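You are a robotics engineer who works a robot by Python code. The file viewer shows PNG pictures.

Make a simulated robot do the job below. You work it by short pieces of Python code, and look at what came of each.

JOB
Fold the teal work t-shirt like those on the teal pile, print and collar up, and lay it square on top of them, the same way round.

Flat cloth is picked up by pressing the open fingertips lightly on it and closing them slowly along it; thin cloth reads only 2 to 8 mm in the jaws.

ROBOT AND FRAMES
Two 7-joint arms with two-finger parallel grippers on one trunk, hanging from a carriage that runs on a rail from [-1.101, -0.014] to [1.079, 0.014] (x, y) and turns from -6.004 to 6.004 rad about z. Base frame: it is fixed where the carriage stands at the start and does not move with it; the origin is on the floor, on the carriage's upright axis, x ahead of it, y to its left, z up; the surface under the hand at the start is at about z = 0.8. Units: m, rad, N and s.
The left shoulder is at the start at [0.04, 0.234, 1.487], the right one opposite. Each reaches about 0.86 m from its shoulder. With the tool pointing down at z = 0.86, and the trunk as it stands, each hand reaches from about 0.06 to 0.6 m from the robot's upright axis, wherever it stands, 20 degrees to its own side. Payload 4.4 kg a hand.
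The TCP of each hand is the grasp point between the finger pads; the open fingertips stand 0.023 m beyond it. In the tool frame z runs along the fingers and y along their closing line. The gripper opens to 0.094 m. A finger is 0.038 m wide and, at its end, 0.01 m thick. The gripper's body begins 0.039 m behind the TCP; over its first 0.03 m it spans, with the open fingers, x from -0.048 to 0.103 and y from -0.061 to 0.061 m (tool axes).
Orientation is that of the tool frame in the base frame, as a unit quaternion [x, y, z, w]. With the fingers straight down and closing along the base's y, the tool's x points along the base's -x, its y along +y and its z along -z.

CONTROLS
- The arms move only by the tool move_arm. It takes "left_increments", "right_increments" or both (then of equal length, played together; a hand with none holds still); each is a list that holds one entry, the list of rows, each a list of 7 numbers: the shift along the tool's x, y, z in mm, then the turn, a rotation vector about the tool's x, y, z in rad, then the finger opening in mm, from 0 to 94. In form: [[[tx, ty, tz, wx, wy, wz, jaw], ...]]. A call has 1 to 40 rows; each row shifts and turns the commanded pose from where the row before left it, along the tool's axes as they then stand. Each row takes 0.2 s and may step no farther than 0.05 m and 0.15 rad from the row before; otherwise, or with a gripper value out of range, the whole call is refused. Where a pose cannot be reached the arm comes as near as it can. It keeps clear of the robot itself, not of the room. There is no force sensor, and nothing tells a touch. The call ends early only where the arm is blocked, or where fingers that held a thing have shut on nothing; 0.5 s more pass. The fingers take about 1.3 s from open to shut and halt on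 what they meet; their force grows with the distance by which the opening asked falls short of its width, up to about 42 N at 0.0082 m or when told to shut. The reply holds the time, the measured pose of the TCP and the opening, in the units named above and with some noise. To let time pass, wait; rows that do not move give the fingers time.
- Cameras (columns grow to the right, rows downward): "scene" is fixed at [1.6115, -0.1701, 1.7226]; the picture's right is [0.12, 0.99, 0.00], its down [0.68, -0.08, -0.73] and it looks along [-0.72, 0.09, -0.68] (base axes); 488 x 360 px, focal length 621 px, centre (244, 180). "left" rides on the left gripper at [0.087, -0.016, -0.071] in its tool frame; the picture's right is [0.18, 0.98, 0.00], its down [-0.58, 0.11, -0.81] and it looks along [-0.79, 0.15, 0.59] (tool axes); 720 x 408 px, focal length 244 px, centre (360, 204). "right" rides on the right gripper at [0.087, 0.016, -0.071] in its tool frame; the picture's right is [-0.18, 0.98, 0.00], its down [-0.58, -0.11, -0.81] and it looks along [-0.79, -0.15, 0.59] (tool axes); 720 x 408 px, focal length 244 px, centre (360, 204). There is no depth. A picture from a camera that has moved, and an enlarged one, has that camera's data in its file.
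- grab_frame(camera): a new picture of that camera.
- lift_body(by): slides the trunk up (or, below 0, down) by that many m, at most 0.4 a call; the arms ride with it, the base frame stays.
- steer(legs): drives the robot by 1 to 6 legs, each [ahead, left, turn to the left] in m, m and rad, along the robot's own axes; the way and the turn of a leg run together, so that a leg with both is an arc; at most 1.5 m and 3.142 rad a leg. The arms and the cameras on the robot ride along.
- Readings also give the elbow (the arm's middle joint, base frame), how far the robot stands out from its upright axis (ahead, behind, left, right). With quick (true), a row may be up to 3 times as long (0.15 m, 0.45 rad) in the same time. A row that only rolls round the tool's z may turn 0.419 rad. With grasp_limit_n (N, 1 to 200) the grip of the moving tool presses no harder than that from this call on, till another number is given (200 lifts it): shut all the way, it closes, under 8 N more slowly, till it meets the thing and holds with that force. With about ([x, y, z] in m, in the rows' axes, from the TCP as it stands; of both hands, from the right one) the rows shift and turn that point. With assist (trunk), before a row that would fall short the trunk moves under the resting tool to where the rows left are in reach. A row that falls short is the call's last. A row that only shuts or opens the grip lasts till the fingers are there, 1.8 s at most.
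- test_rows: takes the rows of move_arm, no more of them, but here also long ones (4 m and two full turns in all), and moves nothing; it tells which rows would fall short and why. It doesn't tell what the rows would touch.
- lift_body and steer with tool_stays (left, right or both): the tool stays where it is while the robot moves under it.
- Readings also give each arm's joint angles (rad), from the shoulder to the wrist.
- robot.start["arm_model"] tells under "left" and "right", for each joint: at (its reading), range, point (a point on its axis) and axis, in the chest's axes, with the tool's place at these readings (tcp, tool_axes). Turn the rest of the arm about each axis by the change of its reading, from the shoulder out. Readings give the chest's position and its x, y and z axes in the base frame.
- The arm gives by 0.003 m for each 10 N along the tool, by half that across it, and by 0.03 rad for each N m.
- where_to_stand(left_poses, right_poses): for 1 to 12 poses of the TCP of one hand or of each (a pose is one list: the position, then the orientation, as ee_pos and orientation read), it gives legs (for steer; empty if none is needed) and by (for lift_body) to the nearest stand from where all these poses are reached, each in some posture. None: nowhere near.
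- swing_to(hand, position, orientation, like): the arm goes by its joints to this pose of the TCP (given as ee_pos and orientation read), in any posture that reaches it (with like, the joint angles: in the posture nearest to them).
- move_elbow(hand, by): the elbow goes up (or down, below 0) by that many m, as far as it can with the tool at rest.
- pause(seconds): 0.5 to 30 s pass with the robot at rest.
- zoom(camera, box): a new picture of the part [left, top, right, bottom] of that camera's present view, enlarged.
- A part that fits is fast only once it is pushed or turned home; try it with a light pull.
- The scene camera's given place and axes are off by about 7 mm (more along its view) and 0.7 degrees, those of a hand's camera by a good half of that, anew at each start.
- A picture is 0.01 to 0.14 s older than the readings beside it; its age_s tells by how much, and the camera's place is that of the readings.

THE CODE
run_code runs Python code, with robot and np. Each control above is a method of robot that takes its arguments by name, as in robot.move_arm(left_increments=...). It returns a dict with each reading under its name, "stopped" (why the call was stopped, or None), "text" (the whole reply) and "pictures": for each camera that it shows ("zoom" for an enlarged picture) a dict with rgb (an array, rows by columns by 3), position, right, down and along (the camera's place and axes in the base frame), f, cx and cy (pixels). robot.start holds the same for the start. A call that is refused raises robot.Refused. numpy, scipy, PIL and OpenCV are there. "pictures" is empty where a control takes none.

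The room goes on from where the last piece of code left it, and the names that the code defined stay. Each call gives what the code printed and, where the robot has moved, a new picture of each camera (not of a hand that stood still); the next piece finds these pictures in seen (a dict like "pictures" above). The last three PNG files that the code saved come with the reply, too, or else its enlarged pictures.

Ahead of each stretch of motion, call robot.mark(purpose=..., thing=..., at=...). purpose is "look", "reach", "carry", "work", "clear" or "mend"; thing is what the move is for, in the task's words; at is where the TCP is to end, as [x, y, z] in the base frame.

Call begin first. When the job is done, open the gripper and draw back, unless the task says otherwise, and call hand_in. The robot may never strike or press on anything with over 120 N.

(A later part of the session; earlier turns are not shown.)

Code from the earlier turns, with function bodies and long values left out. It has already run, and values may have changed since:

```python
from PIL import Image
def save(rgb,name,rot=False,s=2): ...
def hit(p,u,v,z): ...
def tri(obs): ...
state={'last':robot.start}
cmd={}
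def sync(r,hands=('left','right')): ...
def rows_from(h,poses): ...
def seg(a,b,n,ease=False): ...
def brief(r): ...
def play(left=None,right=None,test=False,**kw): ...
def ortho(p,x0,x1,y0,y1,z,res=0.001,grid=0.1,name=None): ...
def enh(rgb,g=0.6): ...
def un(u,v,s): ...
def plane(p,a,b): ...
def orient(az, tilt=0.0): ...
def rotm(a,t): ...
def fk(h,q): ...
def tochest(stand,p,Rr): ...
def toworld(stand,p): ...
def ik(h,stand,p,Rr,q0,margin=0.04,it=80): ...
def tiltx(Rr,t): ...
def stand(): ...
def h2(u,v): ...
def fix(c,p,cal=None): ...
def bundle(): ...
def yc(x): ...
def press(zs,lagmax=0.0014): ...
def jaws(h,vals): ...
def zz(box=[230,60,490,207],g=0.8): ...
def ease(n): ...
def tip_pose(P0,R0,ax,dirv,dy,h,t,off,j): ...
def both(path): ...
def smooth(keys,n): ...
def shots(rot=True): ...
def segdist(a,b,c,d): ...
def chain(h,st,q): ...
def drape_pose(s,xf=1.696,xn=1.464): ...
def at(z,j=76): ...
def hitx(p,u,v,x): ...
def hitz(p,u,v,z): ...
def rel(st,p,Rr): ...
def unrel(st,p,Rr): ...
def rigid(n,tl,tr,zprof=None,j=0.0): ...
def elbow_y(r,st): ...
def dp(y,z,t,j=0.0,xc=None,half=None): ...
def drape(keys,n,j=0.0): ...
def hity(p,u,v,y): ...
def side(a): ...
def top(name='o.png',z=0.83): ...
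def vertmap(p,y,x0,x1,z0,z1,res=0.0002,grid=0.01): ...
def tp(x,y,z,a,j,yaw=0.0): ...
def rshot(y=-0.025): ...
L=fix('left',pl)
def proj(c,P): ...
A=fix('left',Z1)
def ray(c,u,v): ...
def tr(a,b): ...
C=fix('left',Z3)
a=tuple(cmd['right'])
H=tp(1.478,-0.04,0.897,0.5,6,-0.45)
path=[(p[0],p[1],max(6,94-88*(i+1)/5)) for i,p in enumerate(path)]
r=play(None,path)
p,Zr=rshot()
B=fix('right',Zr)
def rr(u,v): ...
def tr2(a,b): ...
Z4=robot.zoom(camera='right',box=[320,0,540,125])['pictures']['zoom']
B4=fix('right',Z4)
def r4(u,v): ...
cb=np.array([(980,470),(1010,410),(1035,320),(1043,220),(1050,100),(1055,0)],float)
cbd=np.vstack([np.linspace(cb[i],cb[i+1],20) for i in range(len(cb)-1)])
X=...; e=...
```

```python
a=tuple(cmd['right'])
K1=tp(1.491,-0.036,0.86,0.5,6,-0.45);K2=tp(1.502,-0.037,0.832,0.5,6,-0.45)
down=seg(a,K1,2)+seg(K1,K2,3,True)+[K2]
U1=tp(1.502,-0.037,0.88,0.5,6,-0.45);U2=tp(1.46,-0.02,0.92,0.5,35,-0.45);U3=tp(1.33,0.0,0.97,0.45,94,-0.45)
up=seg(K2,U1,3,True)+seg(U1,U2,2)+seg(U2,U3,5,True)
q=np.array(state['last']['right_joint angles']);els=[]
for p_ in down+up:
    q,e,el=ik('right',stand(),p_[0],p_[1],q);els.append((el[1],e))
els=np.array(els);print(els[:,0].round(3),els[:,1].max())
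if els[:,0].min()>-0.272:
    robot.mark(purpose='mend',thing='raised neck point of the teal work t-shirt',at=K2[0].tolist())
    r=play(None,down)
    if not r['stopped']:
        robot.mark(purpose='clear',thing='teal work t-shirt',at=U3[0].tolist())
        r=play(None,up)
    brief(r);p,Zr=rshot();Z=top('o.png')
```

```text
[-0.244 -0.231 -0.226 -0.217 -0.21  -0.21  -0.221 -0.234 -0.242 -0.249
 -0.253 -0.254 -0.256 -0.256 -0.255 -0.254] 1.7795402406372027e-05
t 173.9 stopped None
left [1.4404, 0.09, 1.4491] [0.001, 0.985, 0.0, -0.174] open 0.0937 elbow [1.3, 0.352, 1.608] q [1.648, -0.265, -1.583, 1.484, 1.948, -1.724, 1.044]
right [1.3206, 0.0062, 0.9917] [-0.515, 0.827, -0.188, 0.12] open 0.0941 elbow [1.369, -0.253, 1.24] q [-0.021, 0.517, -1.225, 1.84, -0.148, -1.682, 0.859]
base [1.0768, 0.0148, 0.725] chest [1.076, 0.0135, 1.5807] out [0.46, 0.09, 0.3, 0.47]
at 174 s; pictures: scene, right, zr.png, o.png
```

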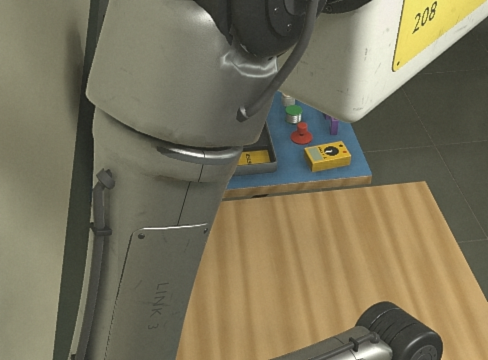

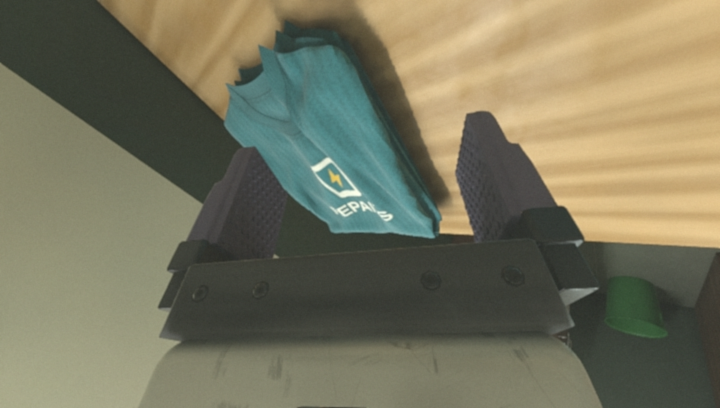

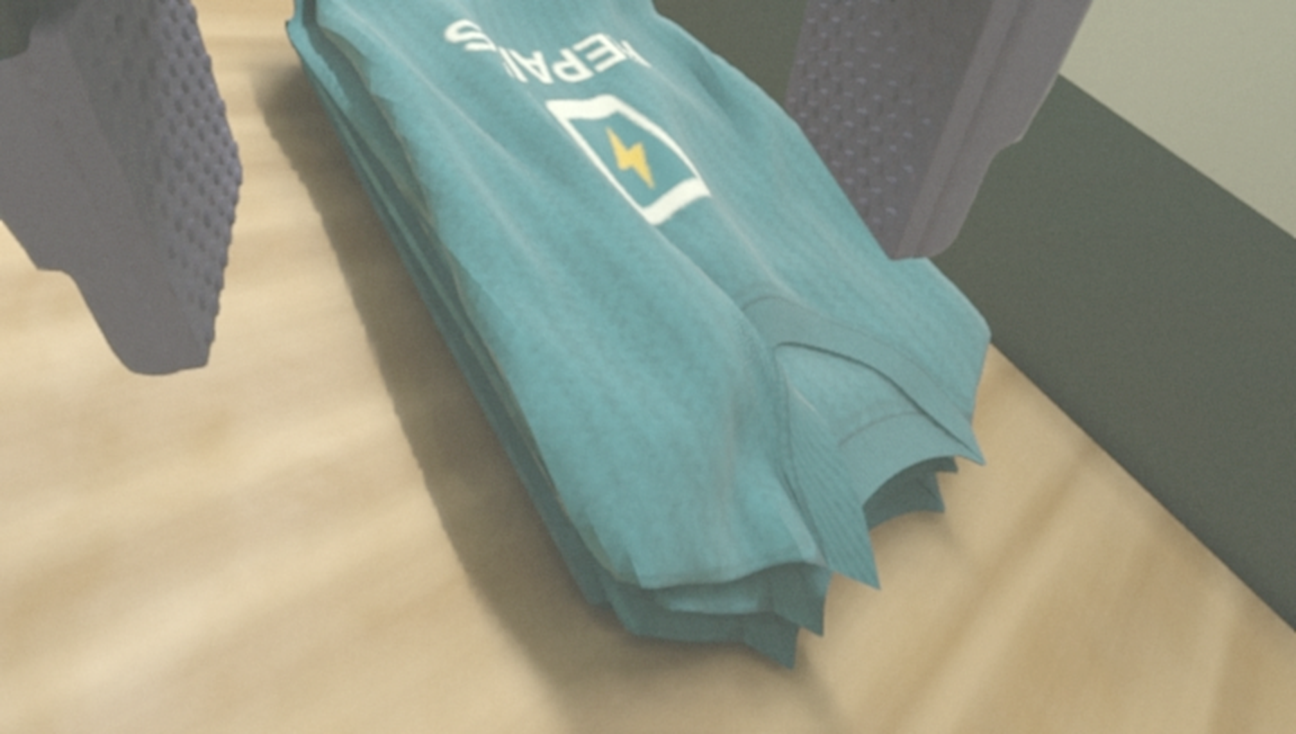

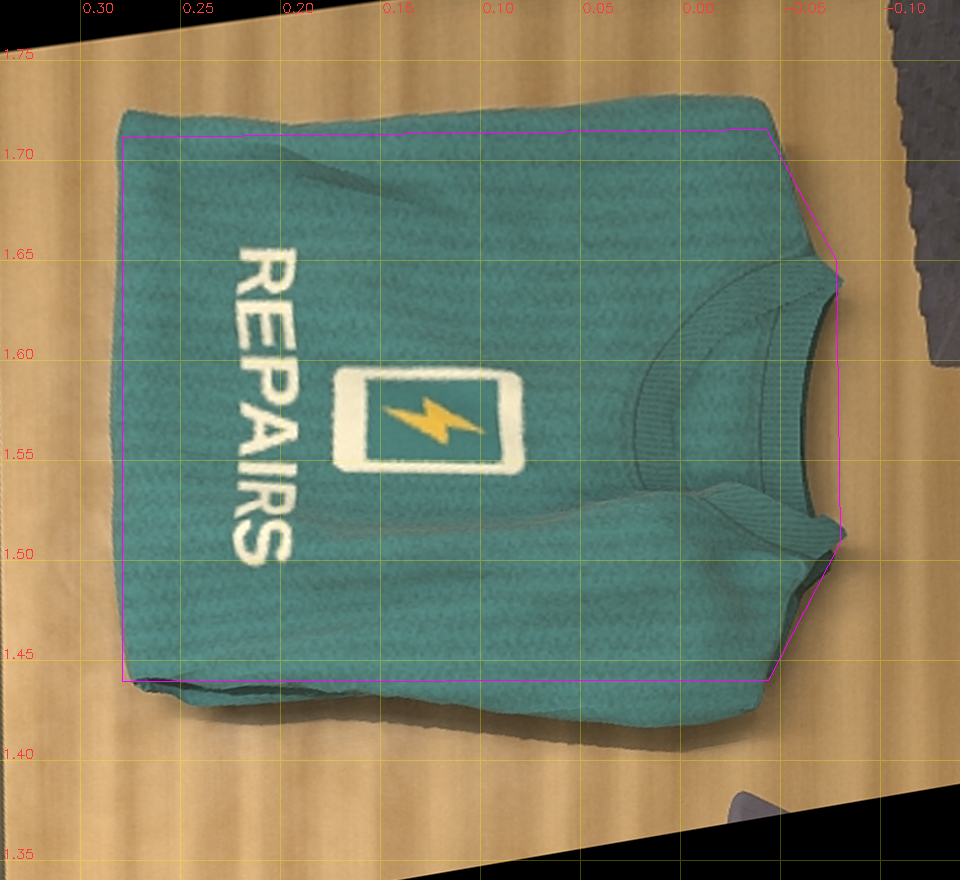

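```python
u,v=proj(L,[1.52,-0.01,0.84])
Z1=robot.zoom(camera='left',box=[int(u-45),int(v-35),int(u+45),int(v+35)])['pictures']['zoom']
Image.fromarray(enh(Z1['rgb'],0.7)).resize((1440,816),Image.LANCZOS).save('z1.png')
Z4=robot.zoom(camera='right',box=[180,10,420,146])['pictures']['zoom']
Image.fromarray(enh(Z4['rgb'],0.7)).rotate(180).resize((1440,816),Image.LANCZOS).save('z2.png')
A=fix('left',Z1);B4=fix('right',Z4)
```

```text
at 174 s; pictures: z1.png, z2.png
```

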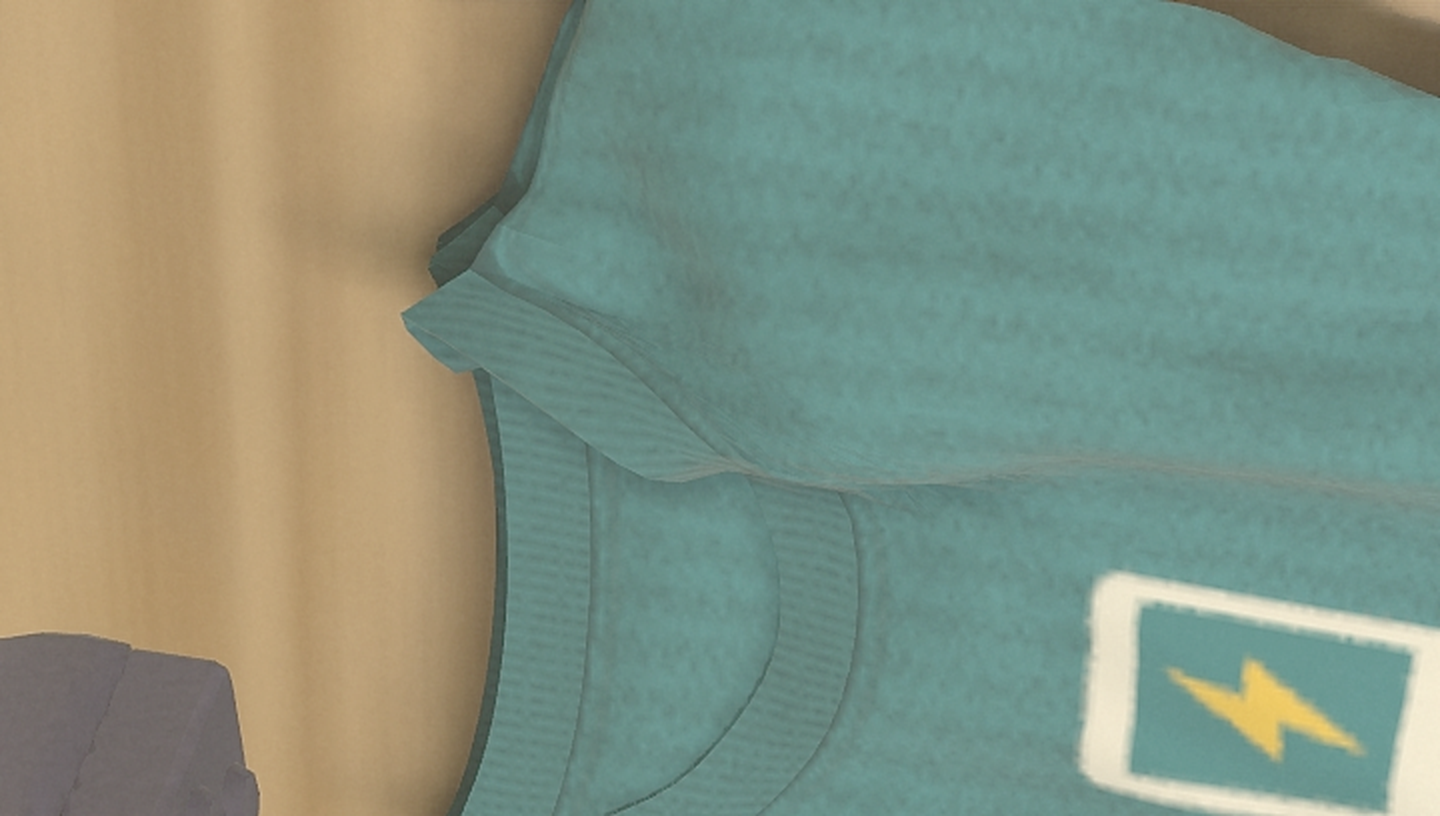

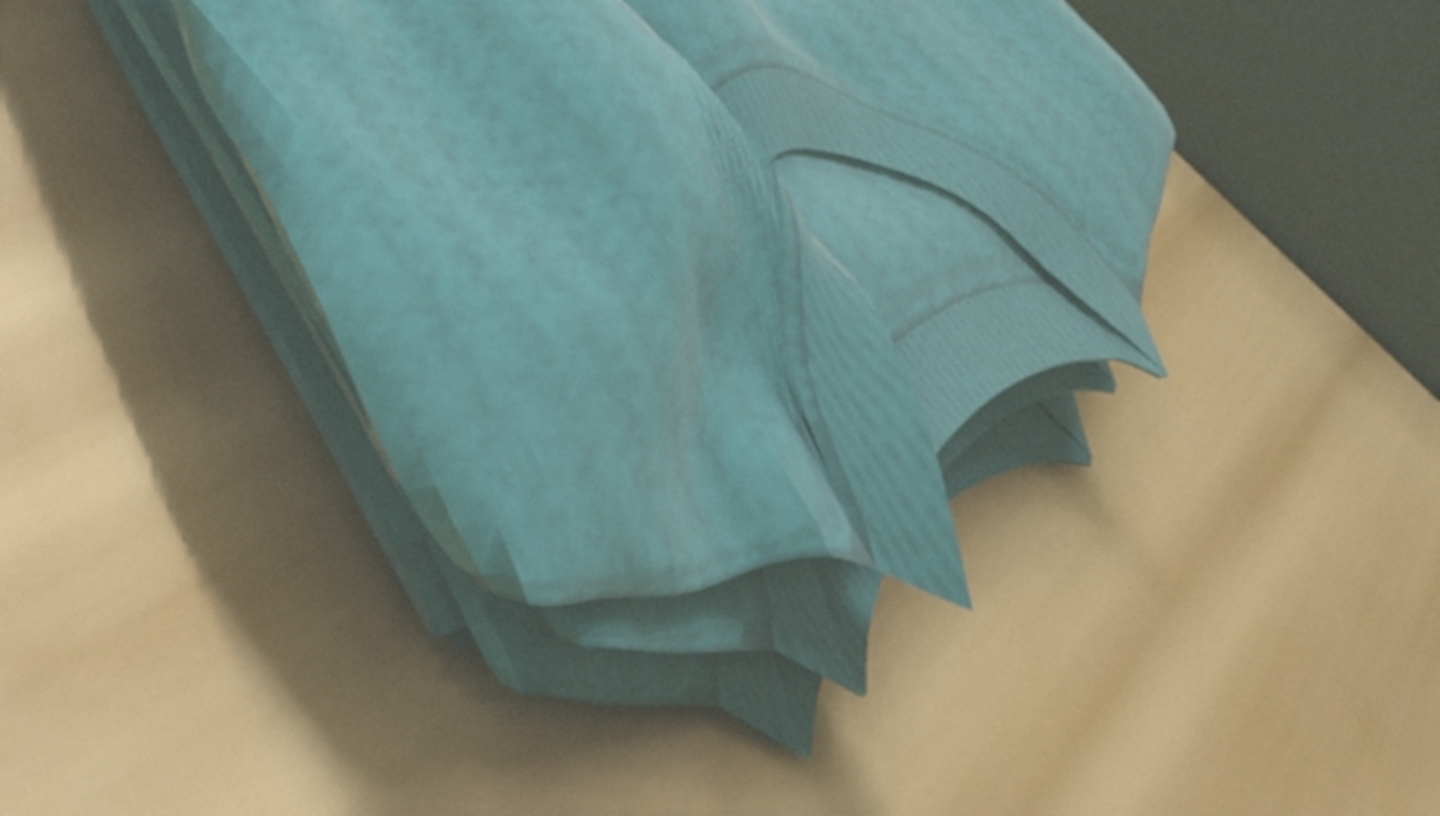

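```python
def t3(a,b):
    X,e=tri([(A,a[0]/2,a[1]/2),(B4,*r4(*b))]);return X.round(3),e
print('tip',t3((402,315),(970,607)))
print('seam/shoulder',t3((470,270),(872,565)))
print('band corner',t3((668,481),(850,275)))
print('crest',t3((750,472),(785,190)))
print('crest2',t3((835,487),(735,125)))
print('pile tip',t3((430,268),(865,695)))
print(state['last']['text'])
```

```text
tip (array([ 1.512, -0.081,  0.833]), [array([2.8, 0.2]), array([-2.8, -2.4])])
seam/shoulder (array([ 1.501, -0.067,  0.83 ]), [array([3.6, 0.1]), array([-3.6, -3.1])])
band corner (array([ 1.536, -0.023,  0.843]), [array([-4. ,  0.5]), array([3.9, 2.9])])
crest (array([ 1.53 , -0.004,  0.849]), [array([-2.9,  0.5]), array([2.9, 2. ])])
crest2 (array([1.531, 0.014, 0.849]), [array([-5.5,  1.2]), array([5.2, 3.5])])
pile tip (array([ 1.506, -0.082,  0.803]), [array([2. , 0.2]), array([-1.8, -1.7])])
clock: 173.9
left_ee_pos: [1.4404, 0.09, 1.4491]
left_orientation: [0.001, 0.985, 0.0, -0.174]
left_opening: 0.0937
left_joint angles: [1.648, -0.265, -1.583, 1.484, 1.948, -1.724, 1.044]
left_elbow: [1.3, 0.352, 1.608]
right_ee_pos: [1.3206, 0.0062, 0.9917]
right_orientation: [-0.515, 0.827, -0.188, 0.12]
right_opening: 0.0941
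right_joint angles: [-0.021, 0.517, -1.225, 1.84, -0.148, -1.682, 0.859]
right_elbow: [1.369, -0.253, 1.24]
right joints allow a turn about the tool's z of: [2.967, -4.887]
trunk travel left (down, up): [-0.718, 0.052]
robot x, y, heading: [1.0768, 0.0148, 0.725]
stands out: [0.46, 0.09, 0.3, 0.47]
chest position: [1.076, 0.0135, 1.5807]
chest axes: [[0.7503, 0.6611, 0.0001], [-0.6611, 0.7503, -0.0001], [-0.0001, 0.0, 1.0]]
at 174 s; pictures: none, as the robot has not moved
```

Request:
hand_in()

```text
Handed in.
```

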